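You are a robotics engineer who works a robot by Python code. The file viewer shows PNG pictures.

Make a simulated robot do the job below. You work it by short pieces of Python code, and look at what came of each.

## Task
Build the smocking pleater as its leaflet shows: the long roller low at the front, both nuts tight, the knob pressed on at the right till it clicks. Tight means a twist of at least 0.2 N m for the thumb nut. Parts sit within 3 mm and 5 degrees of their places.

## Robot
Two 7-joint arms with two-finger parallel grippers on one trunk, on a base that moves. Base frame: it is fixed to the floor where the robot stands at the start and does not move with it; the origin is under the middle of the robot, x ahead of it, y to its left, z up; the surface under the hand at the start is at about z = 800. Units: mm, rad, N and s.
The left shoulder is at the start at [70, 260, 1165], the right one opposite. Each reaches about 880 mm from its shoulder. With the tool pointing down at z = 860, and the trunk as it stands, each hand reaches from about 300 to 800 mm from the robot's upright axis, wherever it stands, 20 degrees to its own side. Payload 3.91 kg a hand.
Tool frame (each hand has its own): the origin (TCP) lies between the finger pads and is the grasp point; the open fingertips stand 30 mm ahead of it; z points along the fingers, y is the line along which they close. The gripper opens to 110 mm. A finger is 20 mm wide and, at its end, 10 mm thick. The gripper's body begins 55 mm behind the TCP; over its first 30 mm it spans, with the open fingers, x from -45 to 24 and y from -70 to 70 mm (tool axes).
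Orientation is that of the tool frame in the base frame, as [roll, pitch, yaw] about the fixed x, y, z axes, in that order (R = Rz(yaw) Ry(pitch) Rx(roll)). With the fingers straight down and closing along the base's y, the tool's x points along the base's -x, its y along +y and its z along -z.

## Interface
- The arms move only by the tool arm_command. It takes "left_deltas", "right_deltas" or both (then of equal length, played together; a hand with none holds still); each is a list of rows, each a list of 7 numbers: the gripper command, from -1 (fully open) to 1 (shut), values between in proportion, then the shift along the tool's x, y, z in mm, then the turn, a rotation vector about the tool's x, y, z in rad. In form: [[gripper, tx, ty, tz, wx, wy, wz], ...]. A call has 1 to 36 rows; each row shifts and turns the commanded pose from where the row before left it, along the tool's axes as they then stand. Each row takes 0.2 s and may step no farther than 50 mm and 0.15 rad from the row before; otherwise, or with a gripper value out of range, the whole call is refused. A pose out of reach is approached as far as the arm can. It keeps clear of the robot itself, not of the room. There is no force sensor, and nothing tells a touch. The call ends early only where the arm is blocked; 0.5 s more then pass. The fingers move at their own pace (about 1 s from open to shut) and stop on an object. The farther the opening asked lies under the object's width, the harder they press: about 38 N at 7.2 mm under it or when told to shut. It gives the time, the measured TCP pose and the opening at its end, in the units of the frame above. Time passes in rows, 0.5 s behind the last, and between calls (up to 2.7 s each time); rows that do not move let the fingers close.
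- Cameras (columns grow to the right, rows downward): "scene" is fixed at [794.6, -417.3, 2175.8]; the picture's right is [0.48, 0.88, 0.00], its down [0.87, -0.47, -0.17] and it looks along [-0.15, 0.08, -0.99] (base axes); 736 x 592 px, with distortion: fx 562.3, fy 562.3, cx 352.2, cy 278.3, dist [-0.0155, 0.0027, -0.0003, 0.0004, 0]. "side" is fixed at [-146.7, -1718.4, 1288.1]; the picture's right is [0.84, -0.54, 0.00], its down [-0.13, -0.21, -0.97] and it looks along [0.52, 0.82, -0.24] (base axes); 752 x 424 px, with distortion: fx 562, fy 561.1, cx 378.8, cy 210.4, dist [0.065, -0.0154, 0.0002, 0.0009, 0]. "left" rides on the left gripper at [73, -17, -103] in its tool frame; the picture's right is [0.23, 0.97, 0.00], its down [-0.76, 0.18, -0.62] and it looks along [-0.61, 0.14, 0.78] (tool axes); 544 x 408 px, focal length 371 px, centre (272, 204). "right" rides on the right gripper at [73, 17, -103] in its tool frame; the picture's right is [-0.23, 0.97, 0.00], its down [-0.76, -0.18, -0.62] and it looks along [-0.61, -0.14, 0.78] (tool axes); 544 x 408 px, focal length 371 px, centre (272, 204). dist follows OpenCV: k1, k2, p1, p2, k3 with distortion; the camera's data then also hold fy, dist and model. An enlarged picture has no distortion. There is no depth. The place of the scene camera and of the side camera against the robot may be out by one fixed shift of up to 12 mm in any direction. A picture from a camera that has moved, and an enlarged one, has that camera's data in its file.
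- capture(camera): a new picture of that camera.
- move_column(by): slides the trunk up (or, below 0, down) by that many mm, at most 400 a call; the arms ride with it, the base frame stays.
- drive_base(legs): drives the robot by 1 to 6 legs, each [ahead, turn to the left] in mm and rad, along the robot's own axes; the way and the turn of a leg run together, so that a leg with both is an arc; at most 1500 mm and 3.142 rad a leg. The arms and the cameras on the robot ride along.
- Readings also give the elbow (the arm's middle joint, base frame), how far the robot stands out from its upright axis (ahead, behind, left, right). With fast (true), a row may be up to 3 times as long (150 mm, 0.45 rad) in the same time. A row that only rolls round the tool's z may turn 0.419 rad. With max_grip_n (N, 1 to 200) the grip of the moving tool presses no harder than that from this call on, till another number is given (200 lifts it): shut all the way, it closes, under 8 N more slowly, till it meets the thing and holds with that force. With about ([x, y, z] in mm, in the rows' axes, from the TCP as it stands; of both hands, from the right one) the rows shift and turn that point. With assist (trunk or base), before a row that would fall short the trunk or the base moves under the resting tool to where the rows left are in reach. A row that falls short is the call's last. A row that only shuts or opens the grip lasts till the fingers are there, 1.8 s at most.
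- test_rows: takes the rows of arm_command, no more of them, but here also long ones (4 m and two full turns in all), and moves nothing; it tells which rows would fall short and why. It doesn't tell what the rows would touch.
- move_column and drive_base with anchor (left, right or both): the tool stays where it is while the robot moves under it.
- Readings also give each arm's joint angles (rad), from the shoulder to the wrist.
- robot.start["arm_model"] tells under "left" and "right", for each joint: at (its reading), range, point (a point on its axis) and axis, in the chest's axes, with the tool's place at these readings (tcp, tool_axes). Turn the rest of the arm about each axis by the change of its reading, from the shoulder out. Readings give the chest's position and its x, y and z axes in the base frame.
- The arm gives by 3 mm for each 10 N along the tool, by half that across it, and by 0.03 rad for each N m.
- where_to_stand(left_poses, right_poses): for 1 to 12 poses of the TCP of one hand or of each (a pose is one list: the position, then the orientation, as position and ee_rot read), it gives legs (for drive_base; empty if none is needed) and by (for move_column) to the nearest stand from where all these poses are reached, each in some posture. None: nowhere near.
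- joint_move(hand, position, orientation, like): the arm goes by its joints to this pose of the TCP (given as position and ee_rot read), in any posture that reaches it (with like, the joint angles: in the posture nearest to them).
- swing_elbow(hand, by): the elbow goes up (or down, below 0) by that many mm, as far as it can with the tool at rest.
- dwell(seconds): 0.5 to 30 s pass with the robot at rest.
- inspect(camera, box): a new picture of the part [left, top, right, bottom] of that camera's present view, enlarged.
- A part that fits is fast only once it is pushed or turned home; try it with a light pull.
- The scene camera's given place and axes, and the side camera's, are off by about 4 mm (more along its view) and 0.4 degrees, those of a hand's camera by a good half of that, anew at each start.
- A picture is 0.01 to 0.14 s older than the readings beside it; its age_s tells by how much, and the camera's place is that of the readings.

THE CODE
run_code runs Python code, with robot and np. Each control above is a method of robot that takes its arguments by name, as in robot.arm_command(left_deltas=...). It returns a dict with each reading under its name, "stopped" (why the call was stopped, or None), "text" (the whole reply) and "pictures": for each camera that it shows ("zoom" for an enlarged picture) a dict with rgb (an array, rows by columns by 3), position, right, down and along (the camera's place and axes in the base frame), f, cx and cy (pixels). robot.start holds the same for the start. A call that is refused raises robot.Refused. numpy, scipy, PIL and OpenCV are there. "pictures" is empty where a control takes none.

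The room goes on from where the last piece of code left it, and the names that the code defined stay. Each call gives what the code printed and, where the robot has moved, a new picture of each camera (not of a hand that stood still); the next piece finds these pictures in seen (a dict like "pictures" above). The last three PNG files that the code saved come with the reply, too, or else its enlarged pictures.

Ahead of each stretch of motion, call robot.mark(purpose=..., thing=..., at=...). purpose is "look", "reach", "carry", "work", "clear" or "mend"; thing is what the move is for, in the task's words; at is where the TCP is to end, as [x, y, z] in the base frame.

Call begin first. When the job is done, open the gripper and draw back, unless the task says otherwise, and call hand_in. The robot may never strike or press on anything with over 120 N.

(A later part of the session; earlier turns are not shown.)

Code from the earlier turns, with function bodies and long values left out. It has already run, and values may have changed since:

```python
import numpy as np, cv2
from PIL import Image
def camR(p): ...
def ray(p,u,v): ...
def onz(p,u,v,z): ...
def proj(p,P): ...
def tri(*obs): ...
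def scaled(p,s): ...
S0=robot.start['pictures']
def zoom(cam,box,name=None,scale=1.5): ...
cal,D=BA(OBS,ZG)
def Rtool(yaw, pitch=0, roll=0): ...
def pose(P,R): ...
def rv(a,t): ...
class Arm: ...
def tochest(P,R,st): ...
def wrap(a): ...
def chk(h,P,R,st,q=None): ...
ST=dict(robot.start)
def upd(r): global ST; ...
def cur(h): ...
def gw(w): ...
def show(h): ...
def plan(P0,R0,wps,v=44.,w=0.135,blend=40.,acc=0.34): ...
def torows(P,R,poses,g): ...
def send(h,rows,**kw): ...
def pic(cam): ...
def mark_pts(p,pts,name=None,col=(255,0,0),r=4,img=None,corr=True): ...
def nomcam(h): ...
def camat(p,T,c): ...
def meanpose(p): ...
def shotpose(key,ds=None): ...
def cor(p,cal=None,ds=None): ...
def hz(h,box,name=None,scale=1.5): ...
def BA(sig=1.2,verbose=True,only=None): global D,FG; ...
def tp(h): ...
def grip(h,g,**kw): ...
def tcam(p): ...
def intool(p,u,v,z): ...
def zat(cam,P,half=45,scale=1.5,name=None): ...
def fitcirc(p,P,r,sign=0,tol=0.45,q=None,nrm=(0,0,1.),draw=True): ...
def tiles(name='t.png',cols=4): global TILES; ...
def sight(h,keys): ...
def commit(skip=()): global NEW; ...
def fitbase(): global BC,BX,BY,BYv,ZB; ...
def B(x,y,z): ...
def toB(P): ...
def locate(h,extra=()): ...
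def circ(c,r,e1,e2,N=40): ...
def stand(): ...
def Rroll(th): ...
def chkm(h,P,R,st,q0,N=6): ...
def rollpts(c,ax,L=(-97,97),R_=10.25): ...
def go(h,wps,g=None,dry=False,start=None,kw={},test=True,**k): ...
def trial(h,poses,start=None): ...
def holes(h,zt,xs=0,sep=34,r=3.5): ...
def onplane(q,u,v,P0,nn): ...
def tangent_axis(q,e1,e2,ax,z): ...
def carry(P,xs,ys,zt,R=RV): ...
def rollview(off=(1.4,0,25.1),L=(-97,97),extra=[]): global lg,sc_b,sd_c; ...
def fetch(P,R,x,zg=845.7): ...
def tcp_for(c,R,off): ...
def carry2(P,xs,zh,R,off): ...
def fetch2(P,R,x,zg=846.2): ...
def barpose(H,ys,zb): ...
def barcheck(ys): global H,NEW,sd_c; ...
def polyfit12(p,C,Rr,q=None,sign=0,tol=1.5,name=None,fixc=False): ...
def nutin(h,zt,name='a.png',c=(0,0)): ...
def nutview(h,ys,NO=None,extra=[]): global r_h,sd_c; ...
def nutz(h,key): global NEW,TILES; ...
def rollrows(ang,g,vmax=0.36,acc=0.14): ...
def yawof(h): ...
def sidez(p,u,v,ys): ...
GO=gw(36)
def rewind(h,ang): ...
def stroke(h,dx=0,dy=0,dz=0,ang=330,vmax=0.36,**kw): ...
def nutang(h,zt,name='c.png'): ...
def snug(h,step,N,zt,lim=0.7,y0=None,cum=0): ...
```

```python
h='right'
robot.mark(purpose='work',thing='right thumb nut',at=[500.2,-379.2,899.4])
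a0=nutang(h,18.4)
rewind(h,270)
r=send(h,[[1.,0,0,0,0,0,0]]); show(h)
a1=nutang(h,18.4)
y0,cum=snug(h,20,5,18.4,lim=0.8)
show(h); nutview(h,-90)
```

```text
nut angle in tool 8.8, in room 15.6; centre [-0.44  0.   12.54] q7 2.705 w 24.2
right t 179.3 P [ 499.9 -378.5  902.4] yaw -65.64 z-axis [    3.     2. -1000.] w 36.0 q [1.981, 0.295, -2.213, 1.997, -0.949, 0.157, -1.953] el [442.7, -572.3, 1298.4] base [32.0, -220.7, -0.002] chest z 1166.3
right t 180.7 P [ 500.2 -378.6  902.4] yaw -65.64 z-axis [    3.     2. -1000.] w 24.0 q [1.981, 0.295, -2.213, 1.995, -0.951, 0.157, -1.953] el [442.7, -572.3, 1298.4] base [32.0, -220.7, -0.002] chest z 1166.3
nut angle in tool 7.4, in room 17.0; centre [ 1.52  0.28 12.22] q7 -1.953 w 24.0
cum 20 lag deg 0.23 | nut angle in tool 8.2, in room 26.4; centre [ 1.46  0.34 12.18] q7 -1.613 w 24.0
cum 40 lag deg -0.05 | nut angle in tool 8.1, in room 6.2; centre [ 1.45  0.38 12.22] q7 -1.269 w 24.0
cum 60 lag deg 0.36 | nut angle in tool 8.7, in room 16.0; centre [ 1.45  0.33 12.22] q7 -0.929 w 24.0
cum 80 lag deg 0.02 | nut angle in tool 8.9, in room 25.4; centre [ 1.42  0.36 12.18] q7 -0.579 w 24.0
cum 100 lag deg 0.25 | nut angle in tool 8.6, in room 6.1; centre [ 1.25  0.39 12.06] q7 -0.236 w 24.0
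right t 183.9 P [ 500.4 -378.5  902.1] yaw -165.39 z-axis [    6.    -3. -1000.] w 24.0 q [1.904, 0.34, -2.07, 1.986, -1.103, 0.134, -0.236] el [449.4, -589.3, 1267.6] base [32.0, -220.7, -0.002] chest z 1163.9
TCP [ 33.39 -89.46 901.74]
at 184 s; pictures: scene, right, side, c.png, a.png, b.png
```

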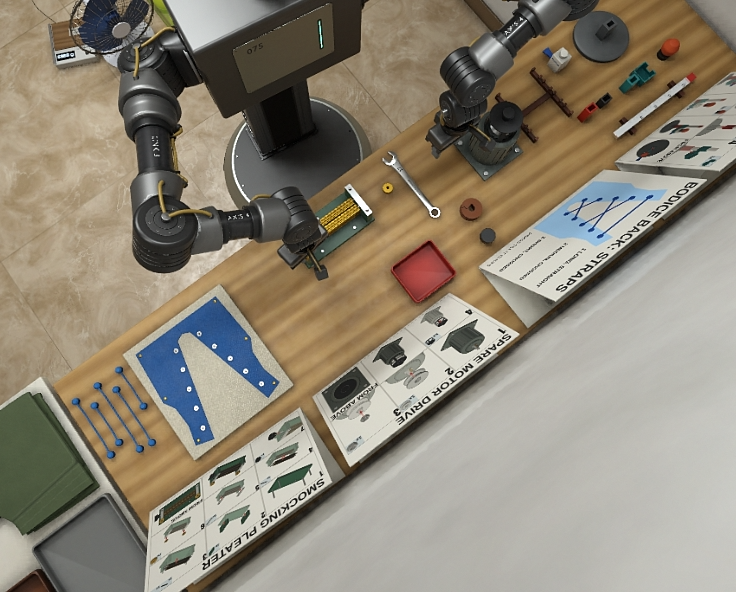

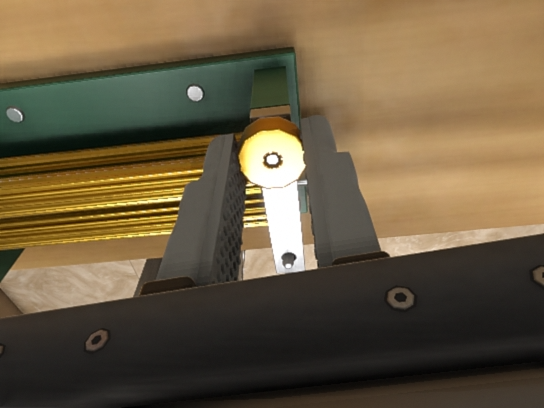

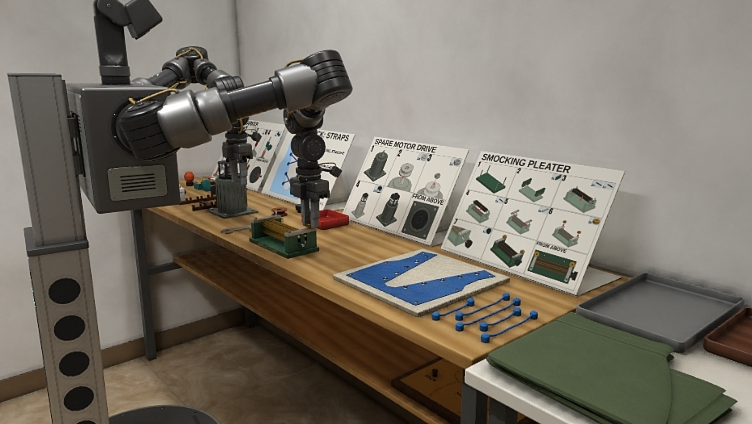

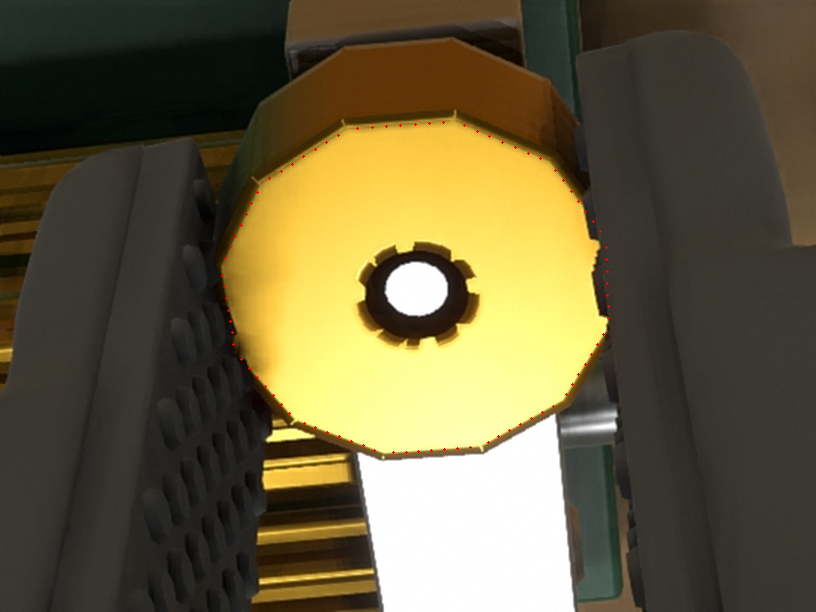

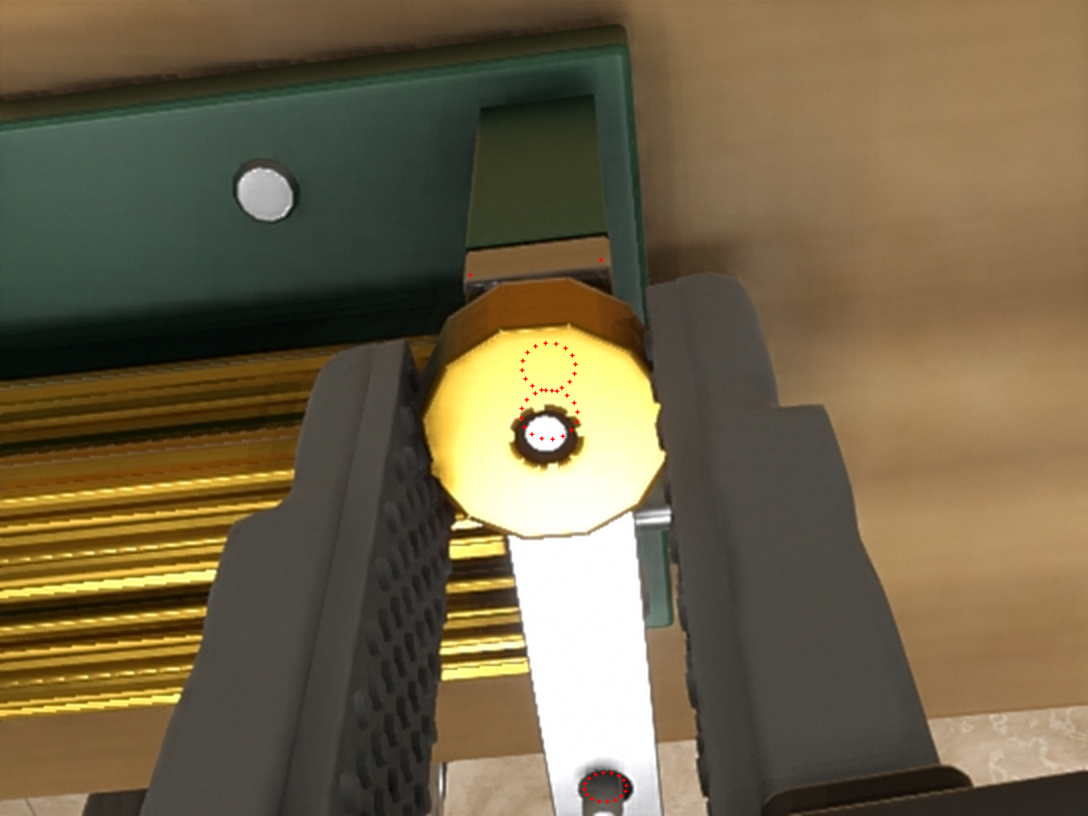

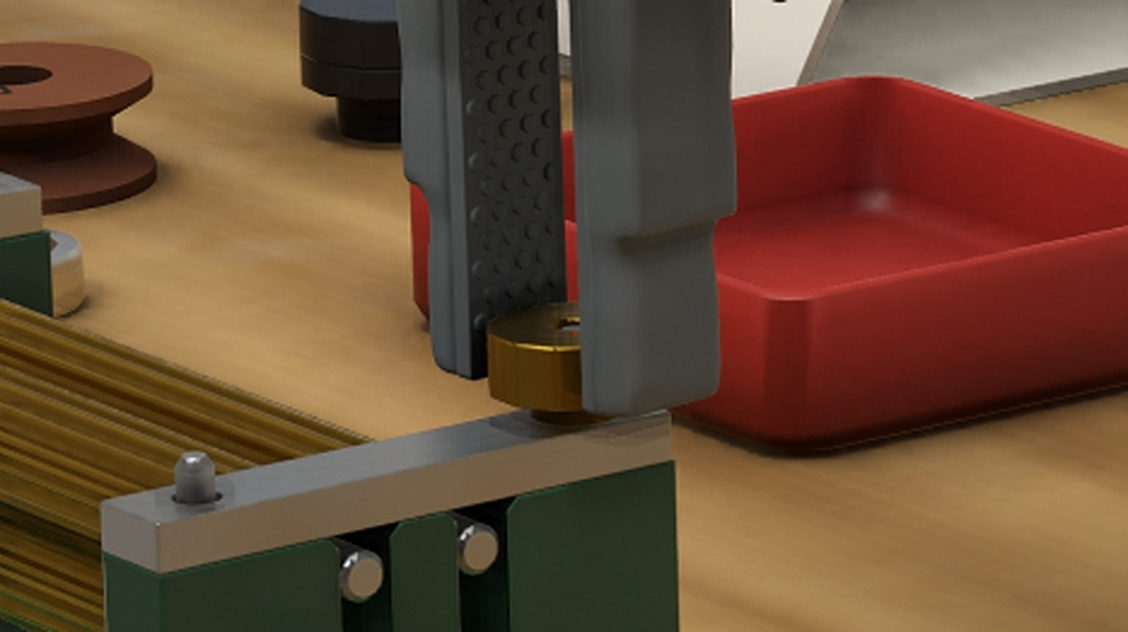

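```python
y0,cum=snug(h,20,8,21.4,lim=0.9,y0=y0,cum=cum)
show(h); nutview(h,-90)
```

```text
cum 120 lag deg -0.15 | nut angle in tool 8.4, in room 15.8; centre [-0.4   0.03 12.5 ] q7 0.117 w 24.0
cum 140 lag deg 0.31 | nut angle in tool 8.1, in room 26.6; centre [-0.53  0.02 12.4 ] q7 0.456 w 24.0
cum 160 lag deg 0.32 | nut angle in tool 7.7, in room 6.9; centre [-0.48 -0.12 12.36] q7 0.796 w 24.0
cum 180 lag deg 0.61 | nut angle in tool 7.0, in room 18.0; centre [-0.28 -0.08 12.33] q7 1.134 w 24.0
cum 200 lag deg 1.18 | nut angle in tool 3.1, in room 2.5; centre [ 0.13  0.   12.34] q7 1.47 w 24.7
right t 187.2 P [ 500.5 -378.9  901.4] yaw 95.55 z-axis [    2.     1. -1000.] w 24.7 q [1.822, 0.372, -1.953, 1.972, -1.215, 0.101, 1.47] el [453.2, -597.3, 1245.6] base [31.9, -220.7, -0.002] chest z 1167.2
TCP [ 33.75 -89.21 901.23]
at 187 s; pictures: scene, right, side, c.png, a.png, b.png
```

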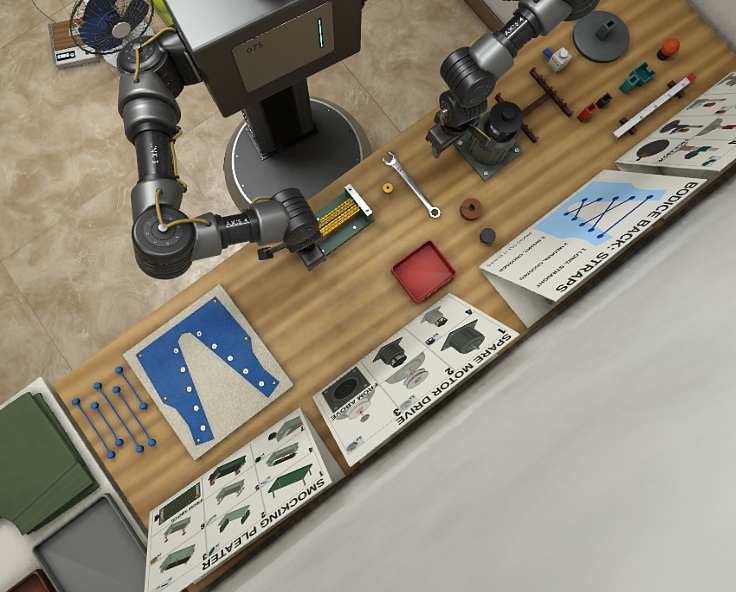

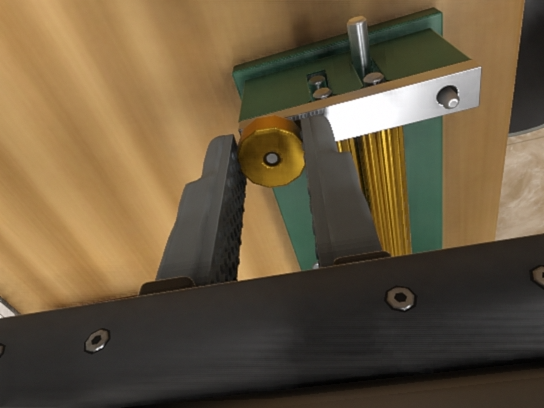

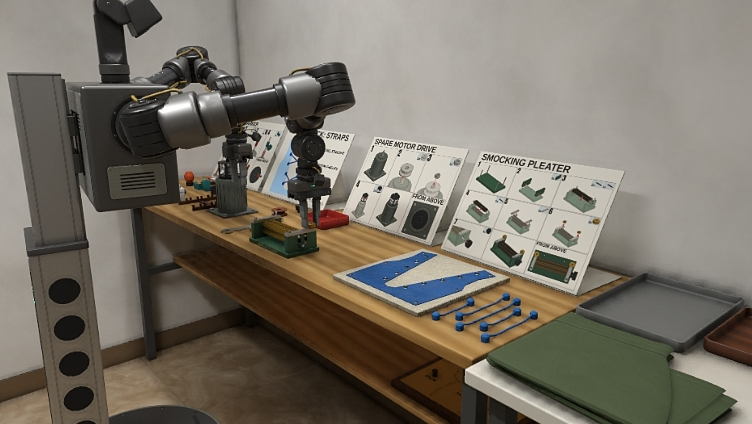

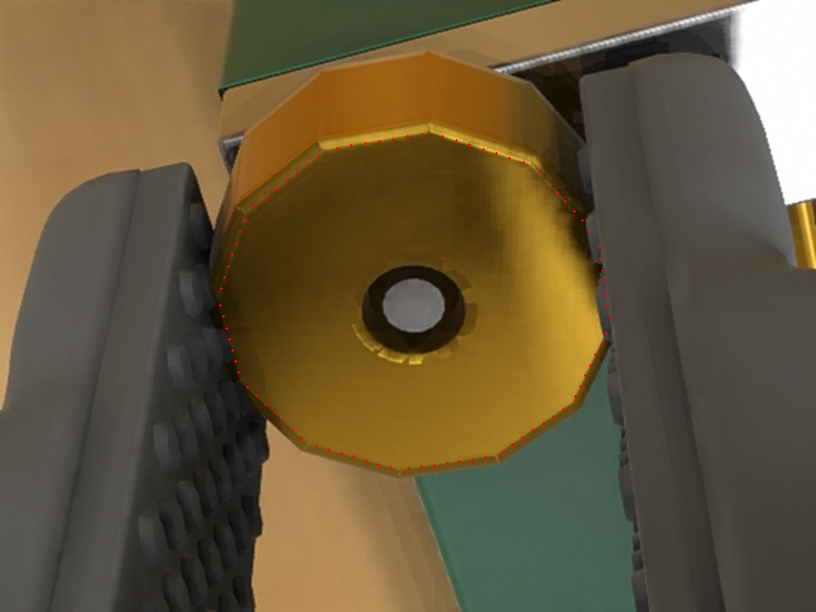

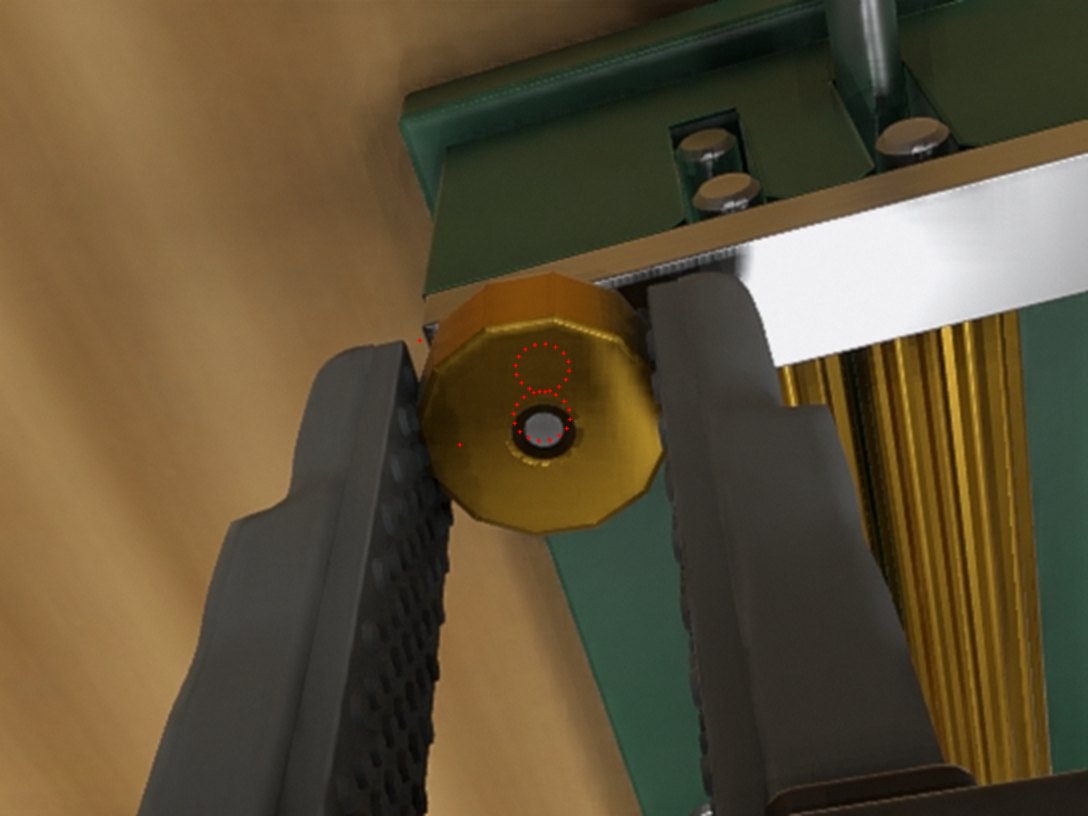

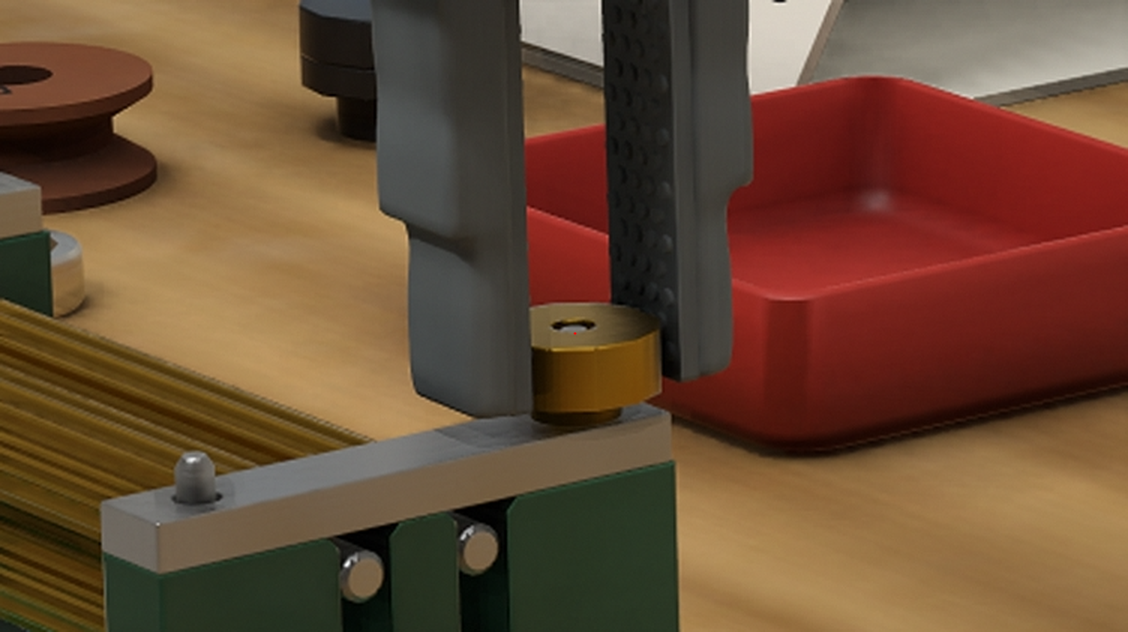

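```python
h='right'
P,R=cur(h); T=B(34,-165,945)
robot.mark(purpose='clear',thing='right thumb nut',at=[float(x) for x in T])
send(h,[[GO,0,0,0,0,0,0]])
go(h,[(P+[0,0,28],R),(T,Rtool(88))],g=gw(56),start=(P,R))
u,v=proj(cor(S0['side']),B(34,-90,880))[0]; sd_c=zoom('side',[u-31,v-17.5,u+31,v+17.5],'b.png')
```

```text
right t 189.3 P [ 508.4 -455.1  944.6] yaw 86.89 z-axis [   -1.    -5. -1000.] w 55.7 q [1.962, 0.55, -2.021, 2.011, -1.22, 0.199, 1.466] el [413.2, -657.9, 1282.0] base [32.0, -220.7, -0.002] chest z 1168.2
  off by [-2.93 -1.73 -0.4 ] [ -5.    0.6 -19.3] rows 6
at 189 s; pictures: scene, right, side, b.png
```

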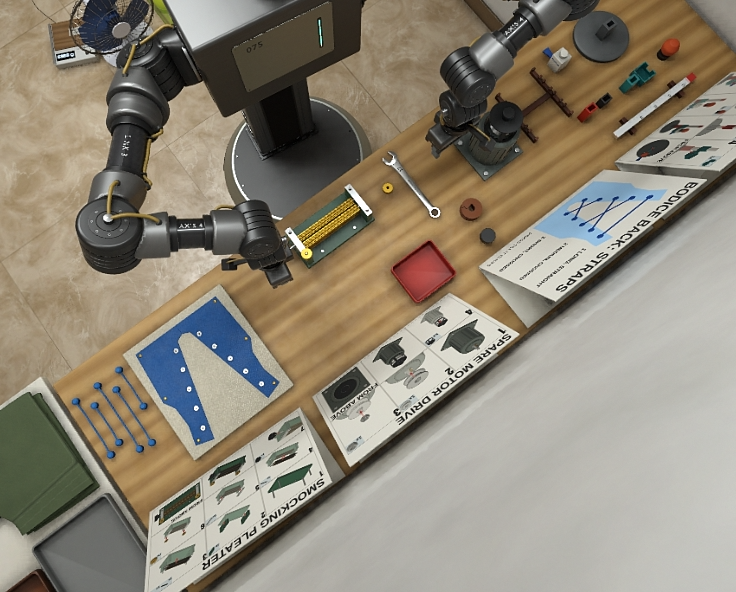

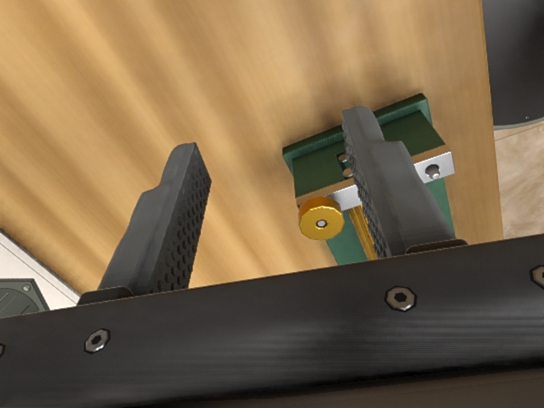

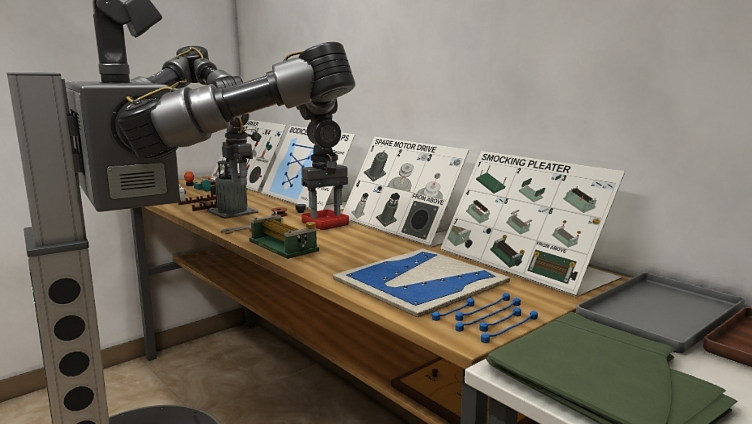

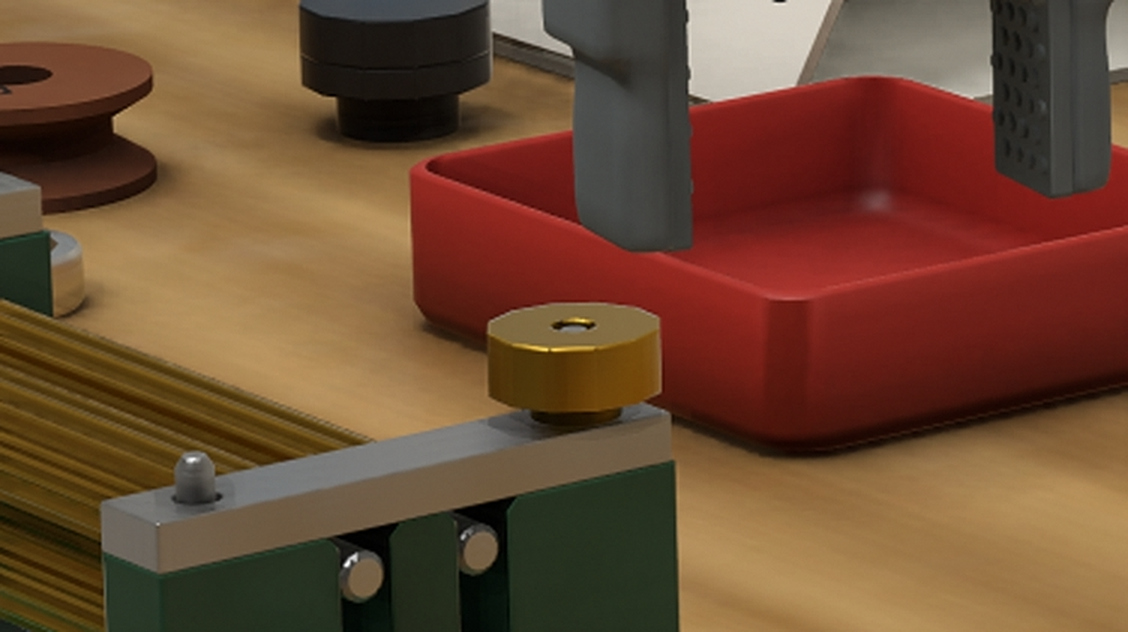

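```python
h='left'
p=hz(h,[0,0,544,408],'a.png',scale=1.5)
print(D['nut2'], proj(cor(p),D['nut2']))
for yaw in (305,313.2,320,328.2):
    go(h,[(np.r_[D['nut2'][:2],872],Rtool(yaw))],g=gw(46),dry=True)
    print(yaw,chk(h,np.r_[D['nut2'][:2],833],Rtool(yaw),stand(),np.array(ST['left_joint angles']))[:3])
print(chk(h,B(34,90,903),Rtool(329),stand(),np.array(ST['left_joint angles']))[:3])
```

```text
[ 434.7  -116.74  814.01] [[660.21 212.54]]
19 rows every row is in reach
305 (array([ 1.69,  0.21, -2.02,  2.09, -1.14, -0.1 ,  2.44]), np.float64(0.0007581167996126554), np.float64(2.309486423299679e-06))
20 rows every row is in reach
313.2 (array([ 1.69,  0.21, -2.02,  2.09, -1.14, -0.1 ,  2.59]), np.float64(0.002838977421301208), np.float64(7.849647218619285e-06))
20 rows every row is in reach
320 (array([ 1.69,  0.21, -2.02,  2.09, -1.15, -0.1 ,  2.71]), np.float64(0.000266890628239212), np.float64(8.632470272334024e-07))
22 rows every row is in reach
328.2 (array([ 1.68,  0.21, -2.02,  2.09, -1.15, -0.11,  2.85]), np.float64(0.0015951461631426365), np.float64(4.219057563061739e-06))
(array([ 1.8 ,  0.04, -1.88,  1.85, -1.22,  0.14,  2.83]), np.float64(0.0037474409442854193), np.float64(7.4941833386128475e-06))
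at 189 s; pictures: scene, side, a.png
```

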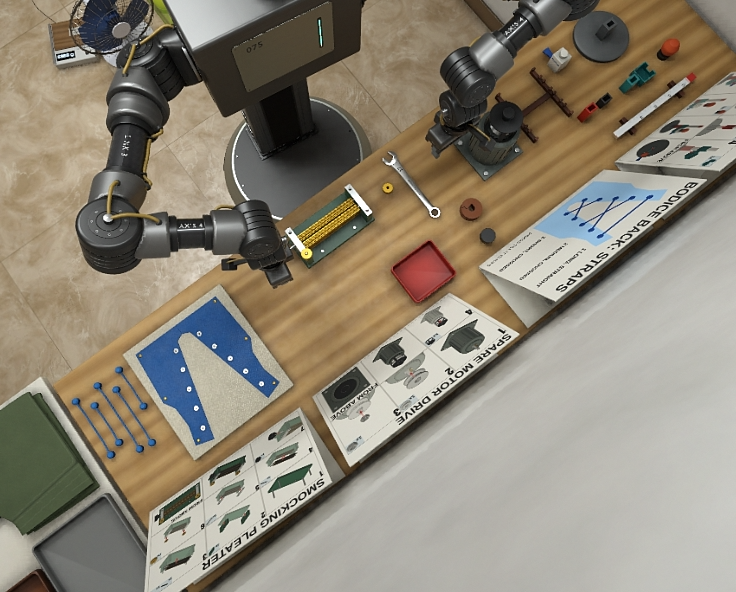

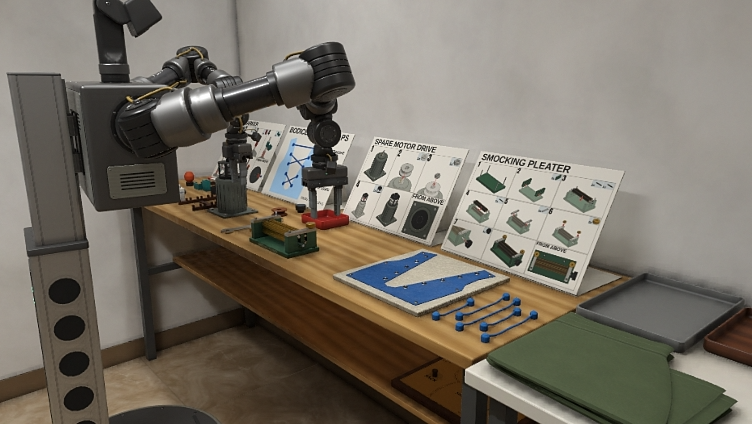

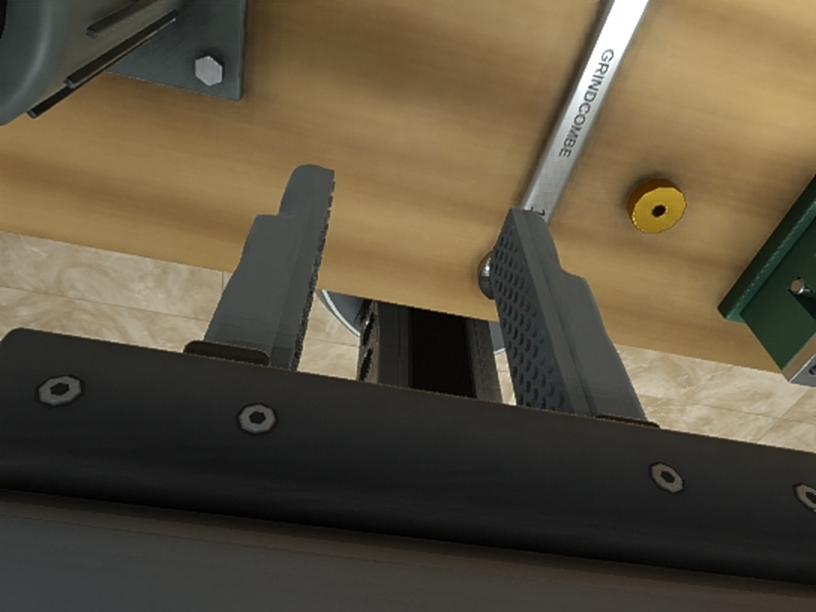

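```python
h='left'
p=zat(h,D['nut2'],half=30,scale=1.5)
q=cor(p)
x=polyfit12(p,D['nut2'],12.7,tol=1.5); print(x)
C=np.r_[x[:2],D['nut2'][2]]
# rectified top view
def rect(p,C,half=16,N=800,q=None,ex=np.array([1.,0,0]),ey=np.array([0,1.,0])):
    q=q or cor(p); a=np.linspace(-half,half,N); X,Y=np.meshgrid(a,-a)
    uv=proj(q,C+X.reshape(-1,1)*ex+Y.reshape(-1,1)*ey)
    return cv2.remap(p['rgb'],uv[:,0].reshape(N,N).astype(np.float32),uv[:,1].reshape(N,N).astype(np.float32),cv2.INTER_CUBIC)
Image.fromarray(rect(p,C)).save('a.png')
```

```text
[ 435.2  -115.61   12.45   20.86]
at 189 s; pictures: a.png
```

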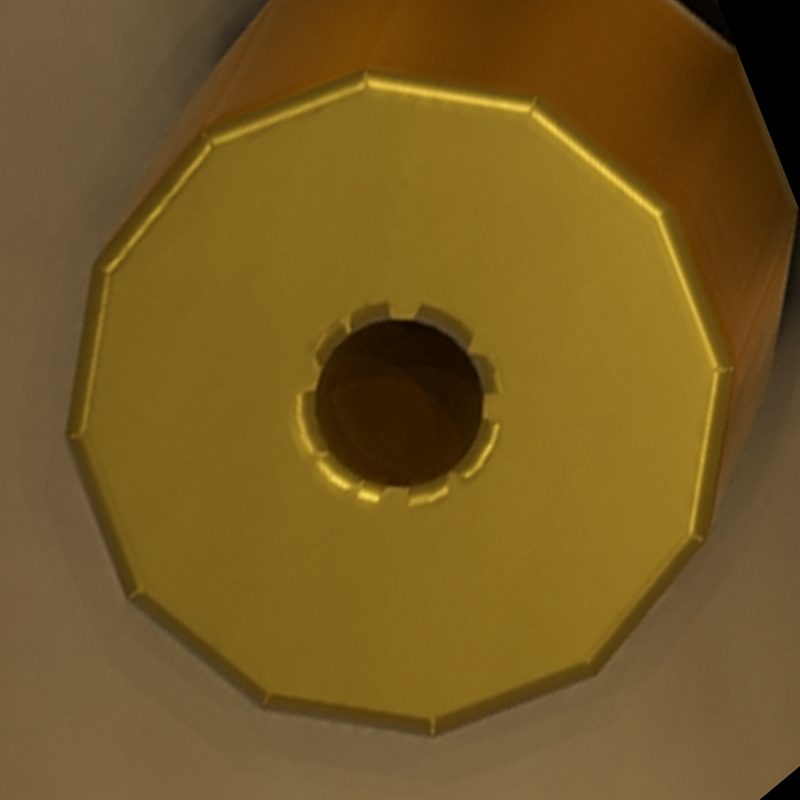

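```python
h='left'
N2=np.array([434.9,-116.3,814.0]); Rn=Rtool(313.2)
robot.mark(purpose='reach',thing='left thumb nut',at=[434.9,-116.3,833.0])
go(h,[(np.r_[N2[:2],900],Rtool(305)),(np.r_[N2[:2],848],Rn)],g=gw(44),w=0.145)
P,R=tp(h); zt=P[2]-814.0
C,x,p=nutin(h,zt,'a.png'); print(P,zt)
hz(h,[122,40,422,265],'b.png',scale=2);
```

```text
left t 193.6 P [ 434.8 -117.1  847.5] yaw -46.62 z-axis [    1.     7. -1000.] w 44.0 q [1.733, 0.218, -2.009, 2.115, -1.15, -0.063, 2.613] el [475.9, 92.6, 1213.9] base [32.0, -220.7, -0.002] chest z 1165.1
  off by [-0.1 -0.8 -0.5] [ 6.7 -1.3  3.2] rows 19
nut in tool: hole [ 1.13 -0.16 33.5 ] 3.34 outline [ 1.12 -0.16 12.97 22.29] scaled [ 1.39 -0.23 32.98]
[ 434.8 -117.1  847.5] 33.5
at 194 s; pictures: scene, left, side, a.png, b.png
```

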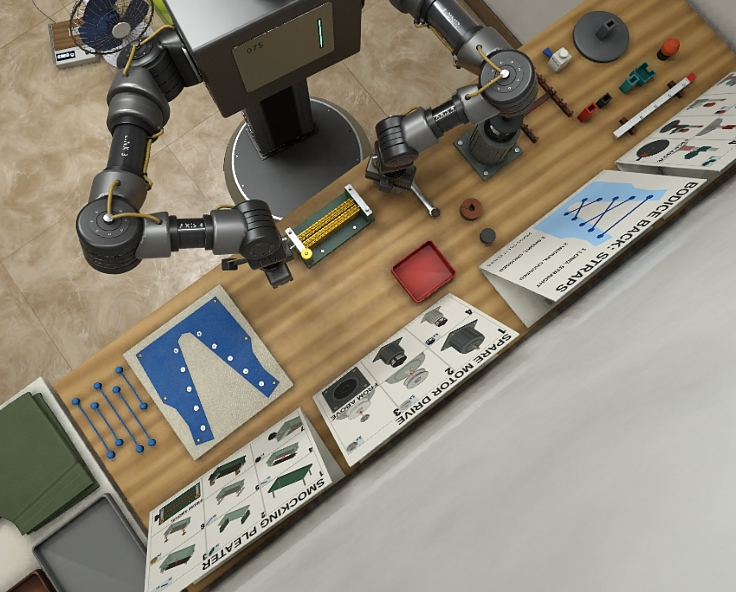

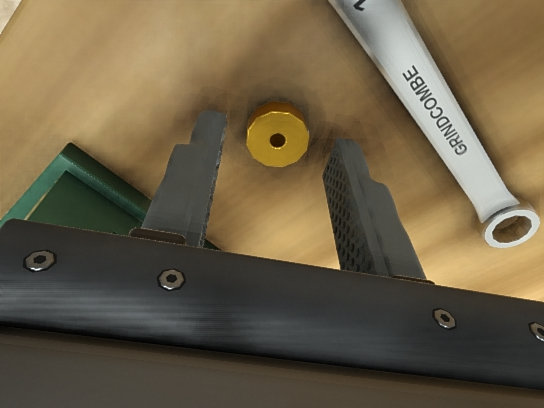

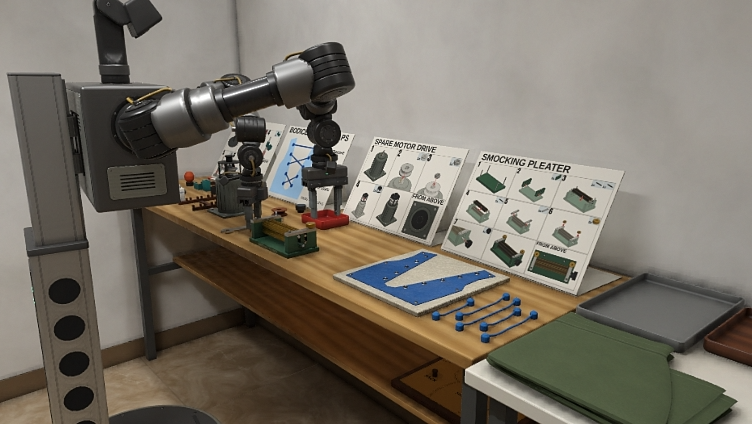

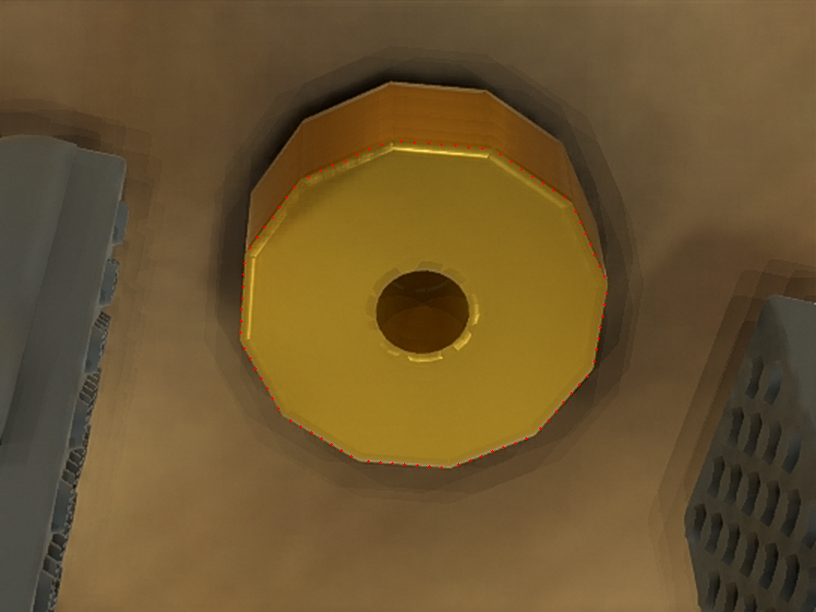

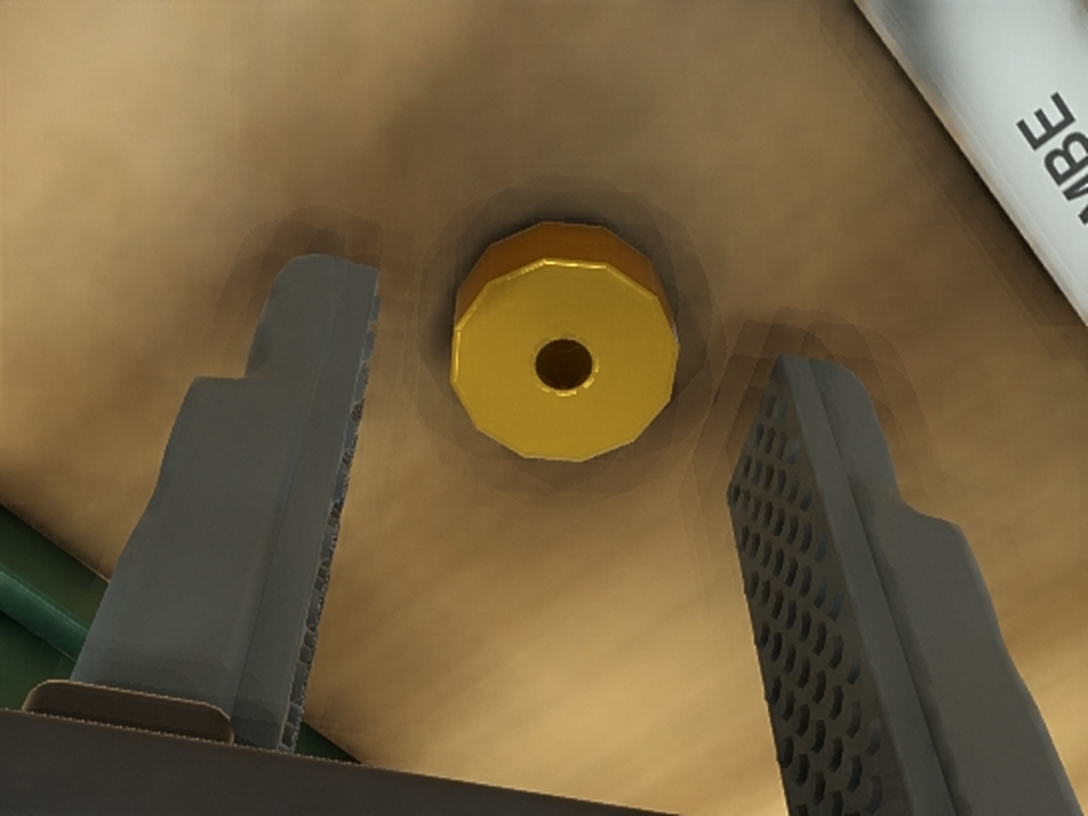

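```python
h='left'
send(h,[[gw(40),0.7,-0.1,8,0,0,0],[gw(36),0.5,-0.1,6.3,0,0,0]]); show(h)
grip(h,1.0,max_grip_n=200)
P,R=tp(h); zt=P[2]-814.0
C,x,p=nutin(h,zt,'a.png'); print(P,zt)
```

```text
left t 194.5 P [ 435.5 -115.5  834.2] yaw -46.73 z-axis [    1.     7. -1000.] w 35.9 q [1.702, 0.218, -2.025, 2.096, -1.143, -0.094, 2.594] el [478.2, 89.4, 1200.8] base [32.0, -220.7, -0.002] chest z 1165.1
left t 195.3 P [ 435.3 -115.1  833.7] yaw -46.73 z-axis [   -1.     6. -1000.] w 23.9 q [1.7, 0.218, -2.025, 2.098, -1.143, -0.096, 2.594] el [478.2, 89.4, 1200.8] base [32.0, -220.7, -0.002] chest z 1165.1
nut in tool: hole [-0.83 -0.05 19.7 ] 3.37 outline [-0.83 -0.04 13.08 22.43] scaled [ 0.1  -0.29 18.16]
[ 435.3 -115.1  833.7] 19.700000000000045
at 195 s; pictures: scene, left, side, a.png
```

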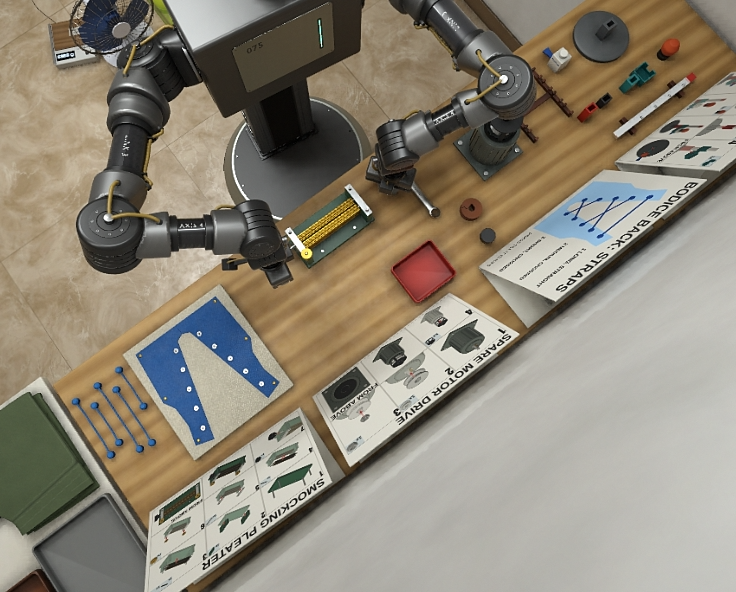

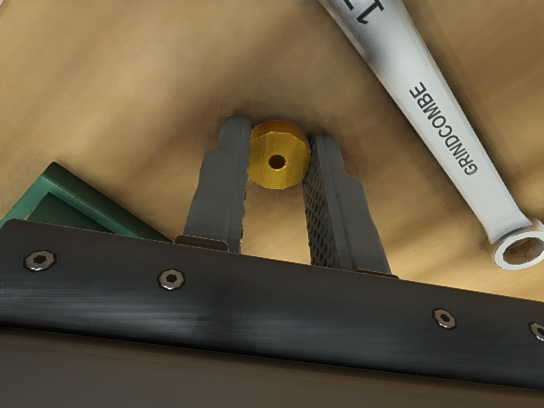

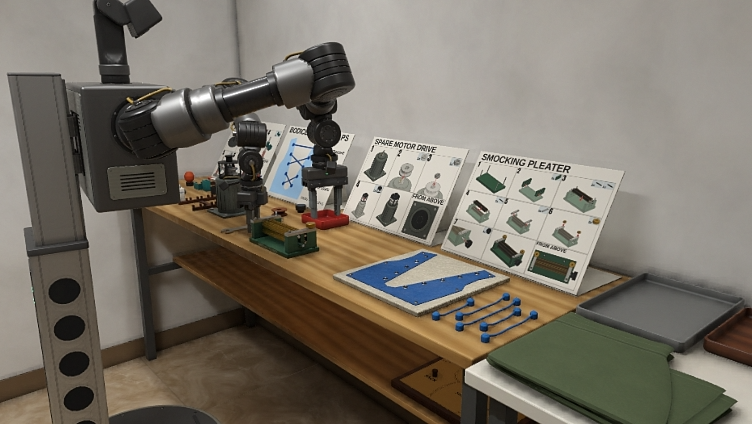

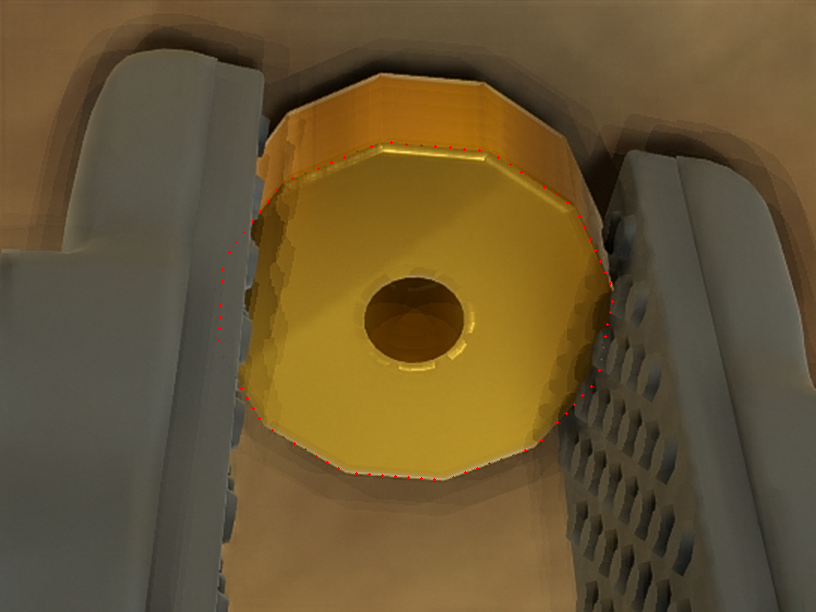

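```python
h='left'
NO=np.array([-0.4,-0.15,19.0])
P,R=tp(h); R1=Rtool(329)
T=B(34,90,883.0)-R1@(NO+[0,0,14])
robot.mark(purpose='carry',thing='left thumb nut',at=[float(T[0]),float(T[1]),903.0])
go(h,[(P+[4,-8,80],Rtool(318)),(T+[0,0,14],R1),(T,R1,14)],g=1.0,blend=30)
C,x,p=nutin(h,19.0,'c.png')
nutview(h,90,NO)
```

```text
left t 197.3 P [ 474.6 -201.9  916.4] yaw -31.15 z-axis [    1.    -0. -1000.] w 23.9 q [1.852, 0.044, -1.894, 1.868, -1.192, 0.178, 2.85] el [470.3, 22.2, 1261.6] base [32.0, -220.7, -0.002] chest z 1164.7
  off by [ 0.15 -1.22  0.4 ] [-0.  -1.2 -2.5] rows 8
nut in tool: hole [-0.4  -0.17 19.  ] 3.35 outline [-0.76 -0.07 12.68 23.31] scaled [-2.2   0.31 21.38]
nut bottom [ 34.75  88.47 883.65]
TCP [ 34.49  88.87 916.65]
at 197 s; pictures: scene, left, side, c.png, a.png, b.png
```

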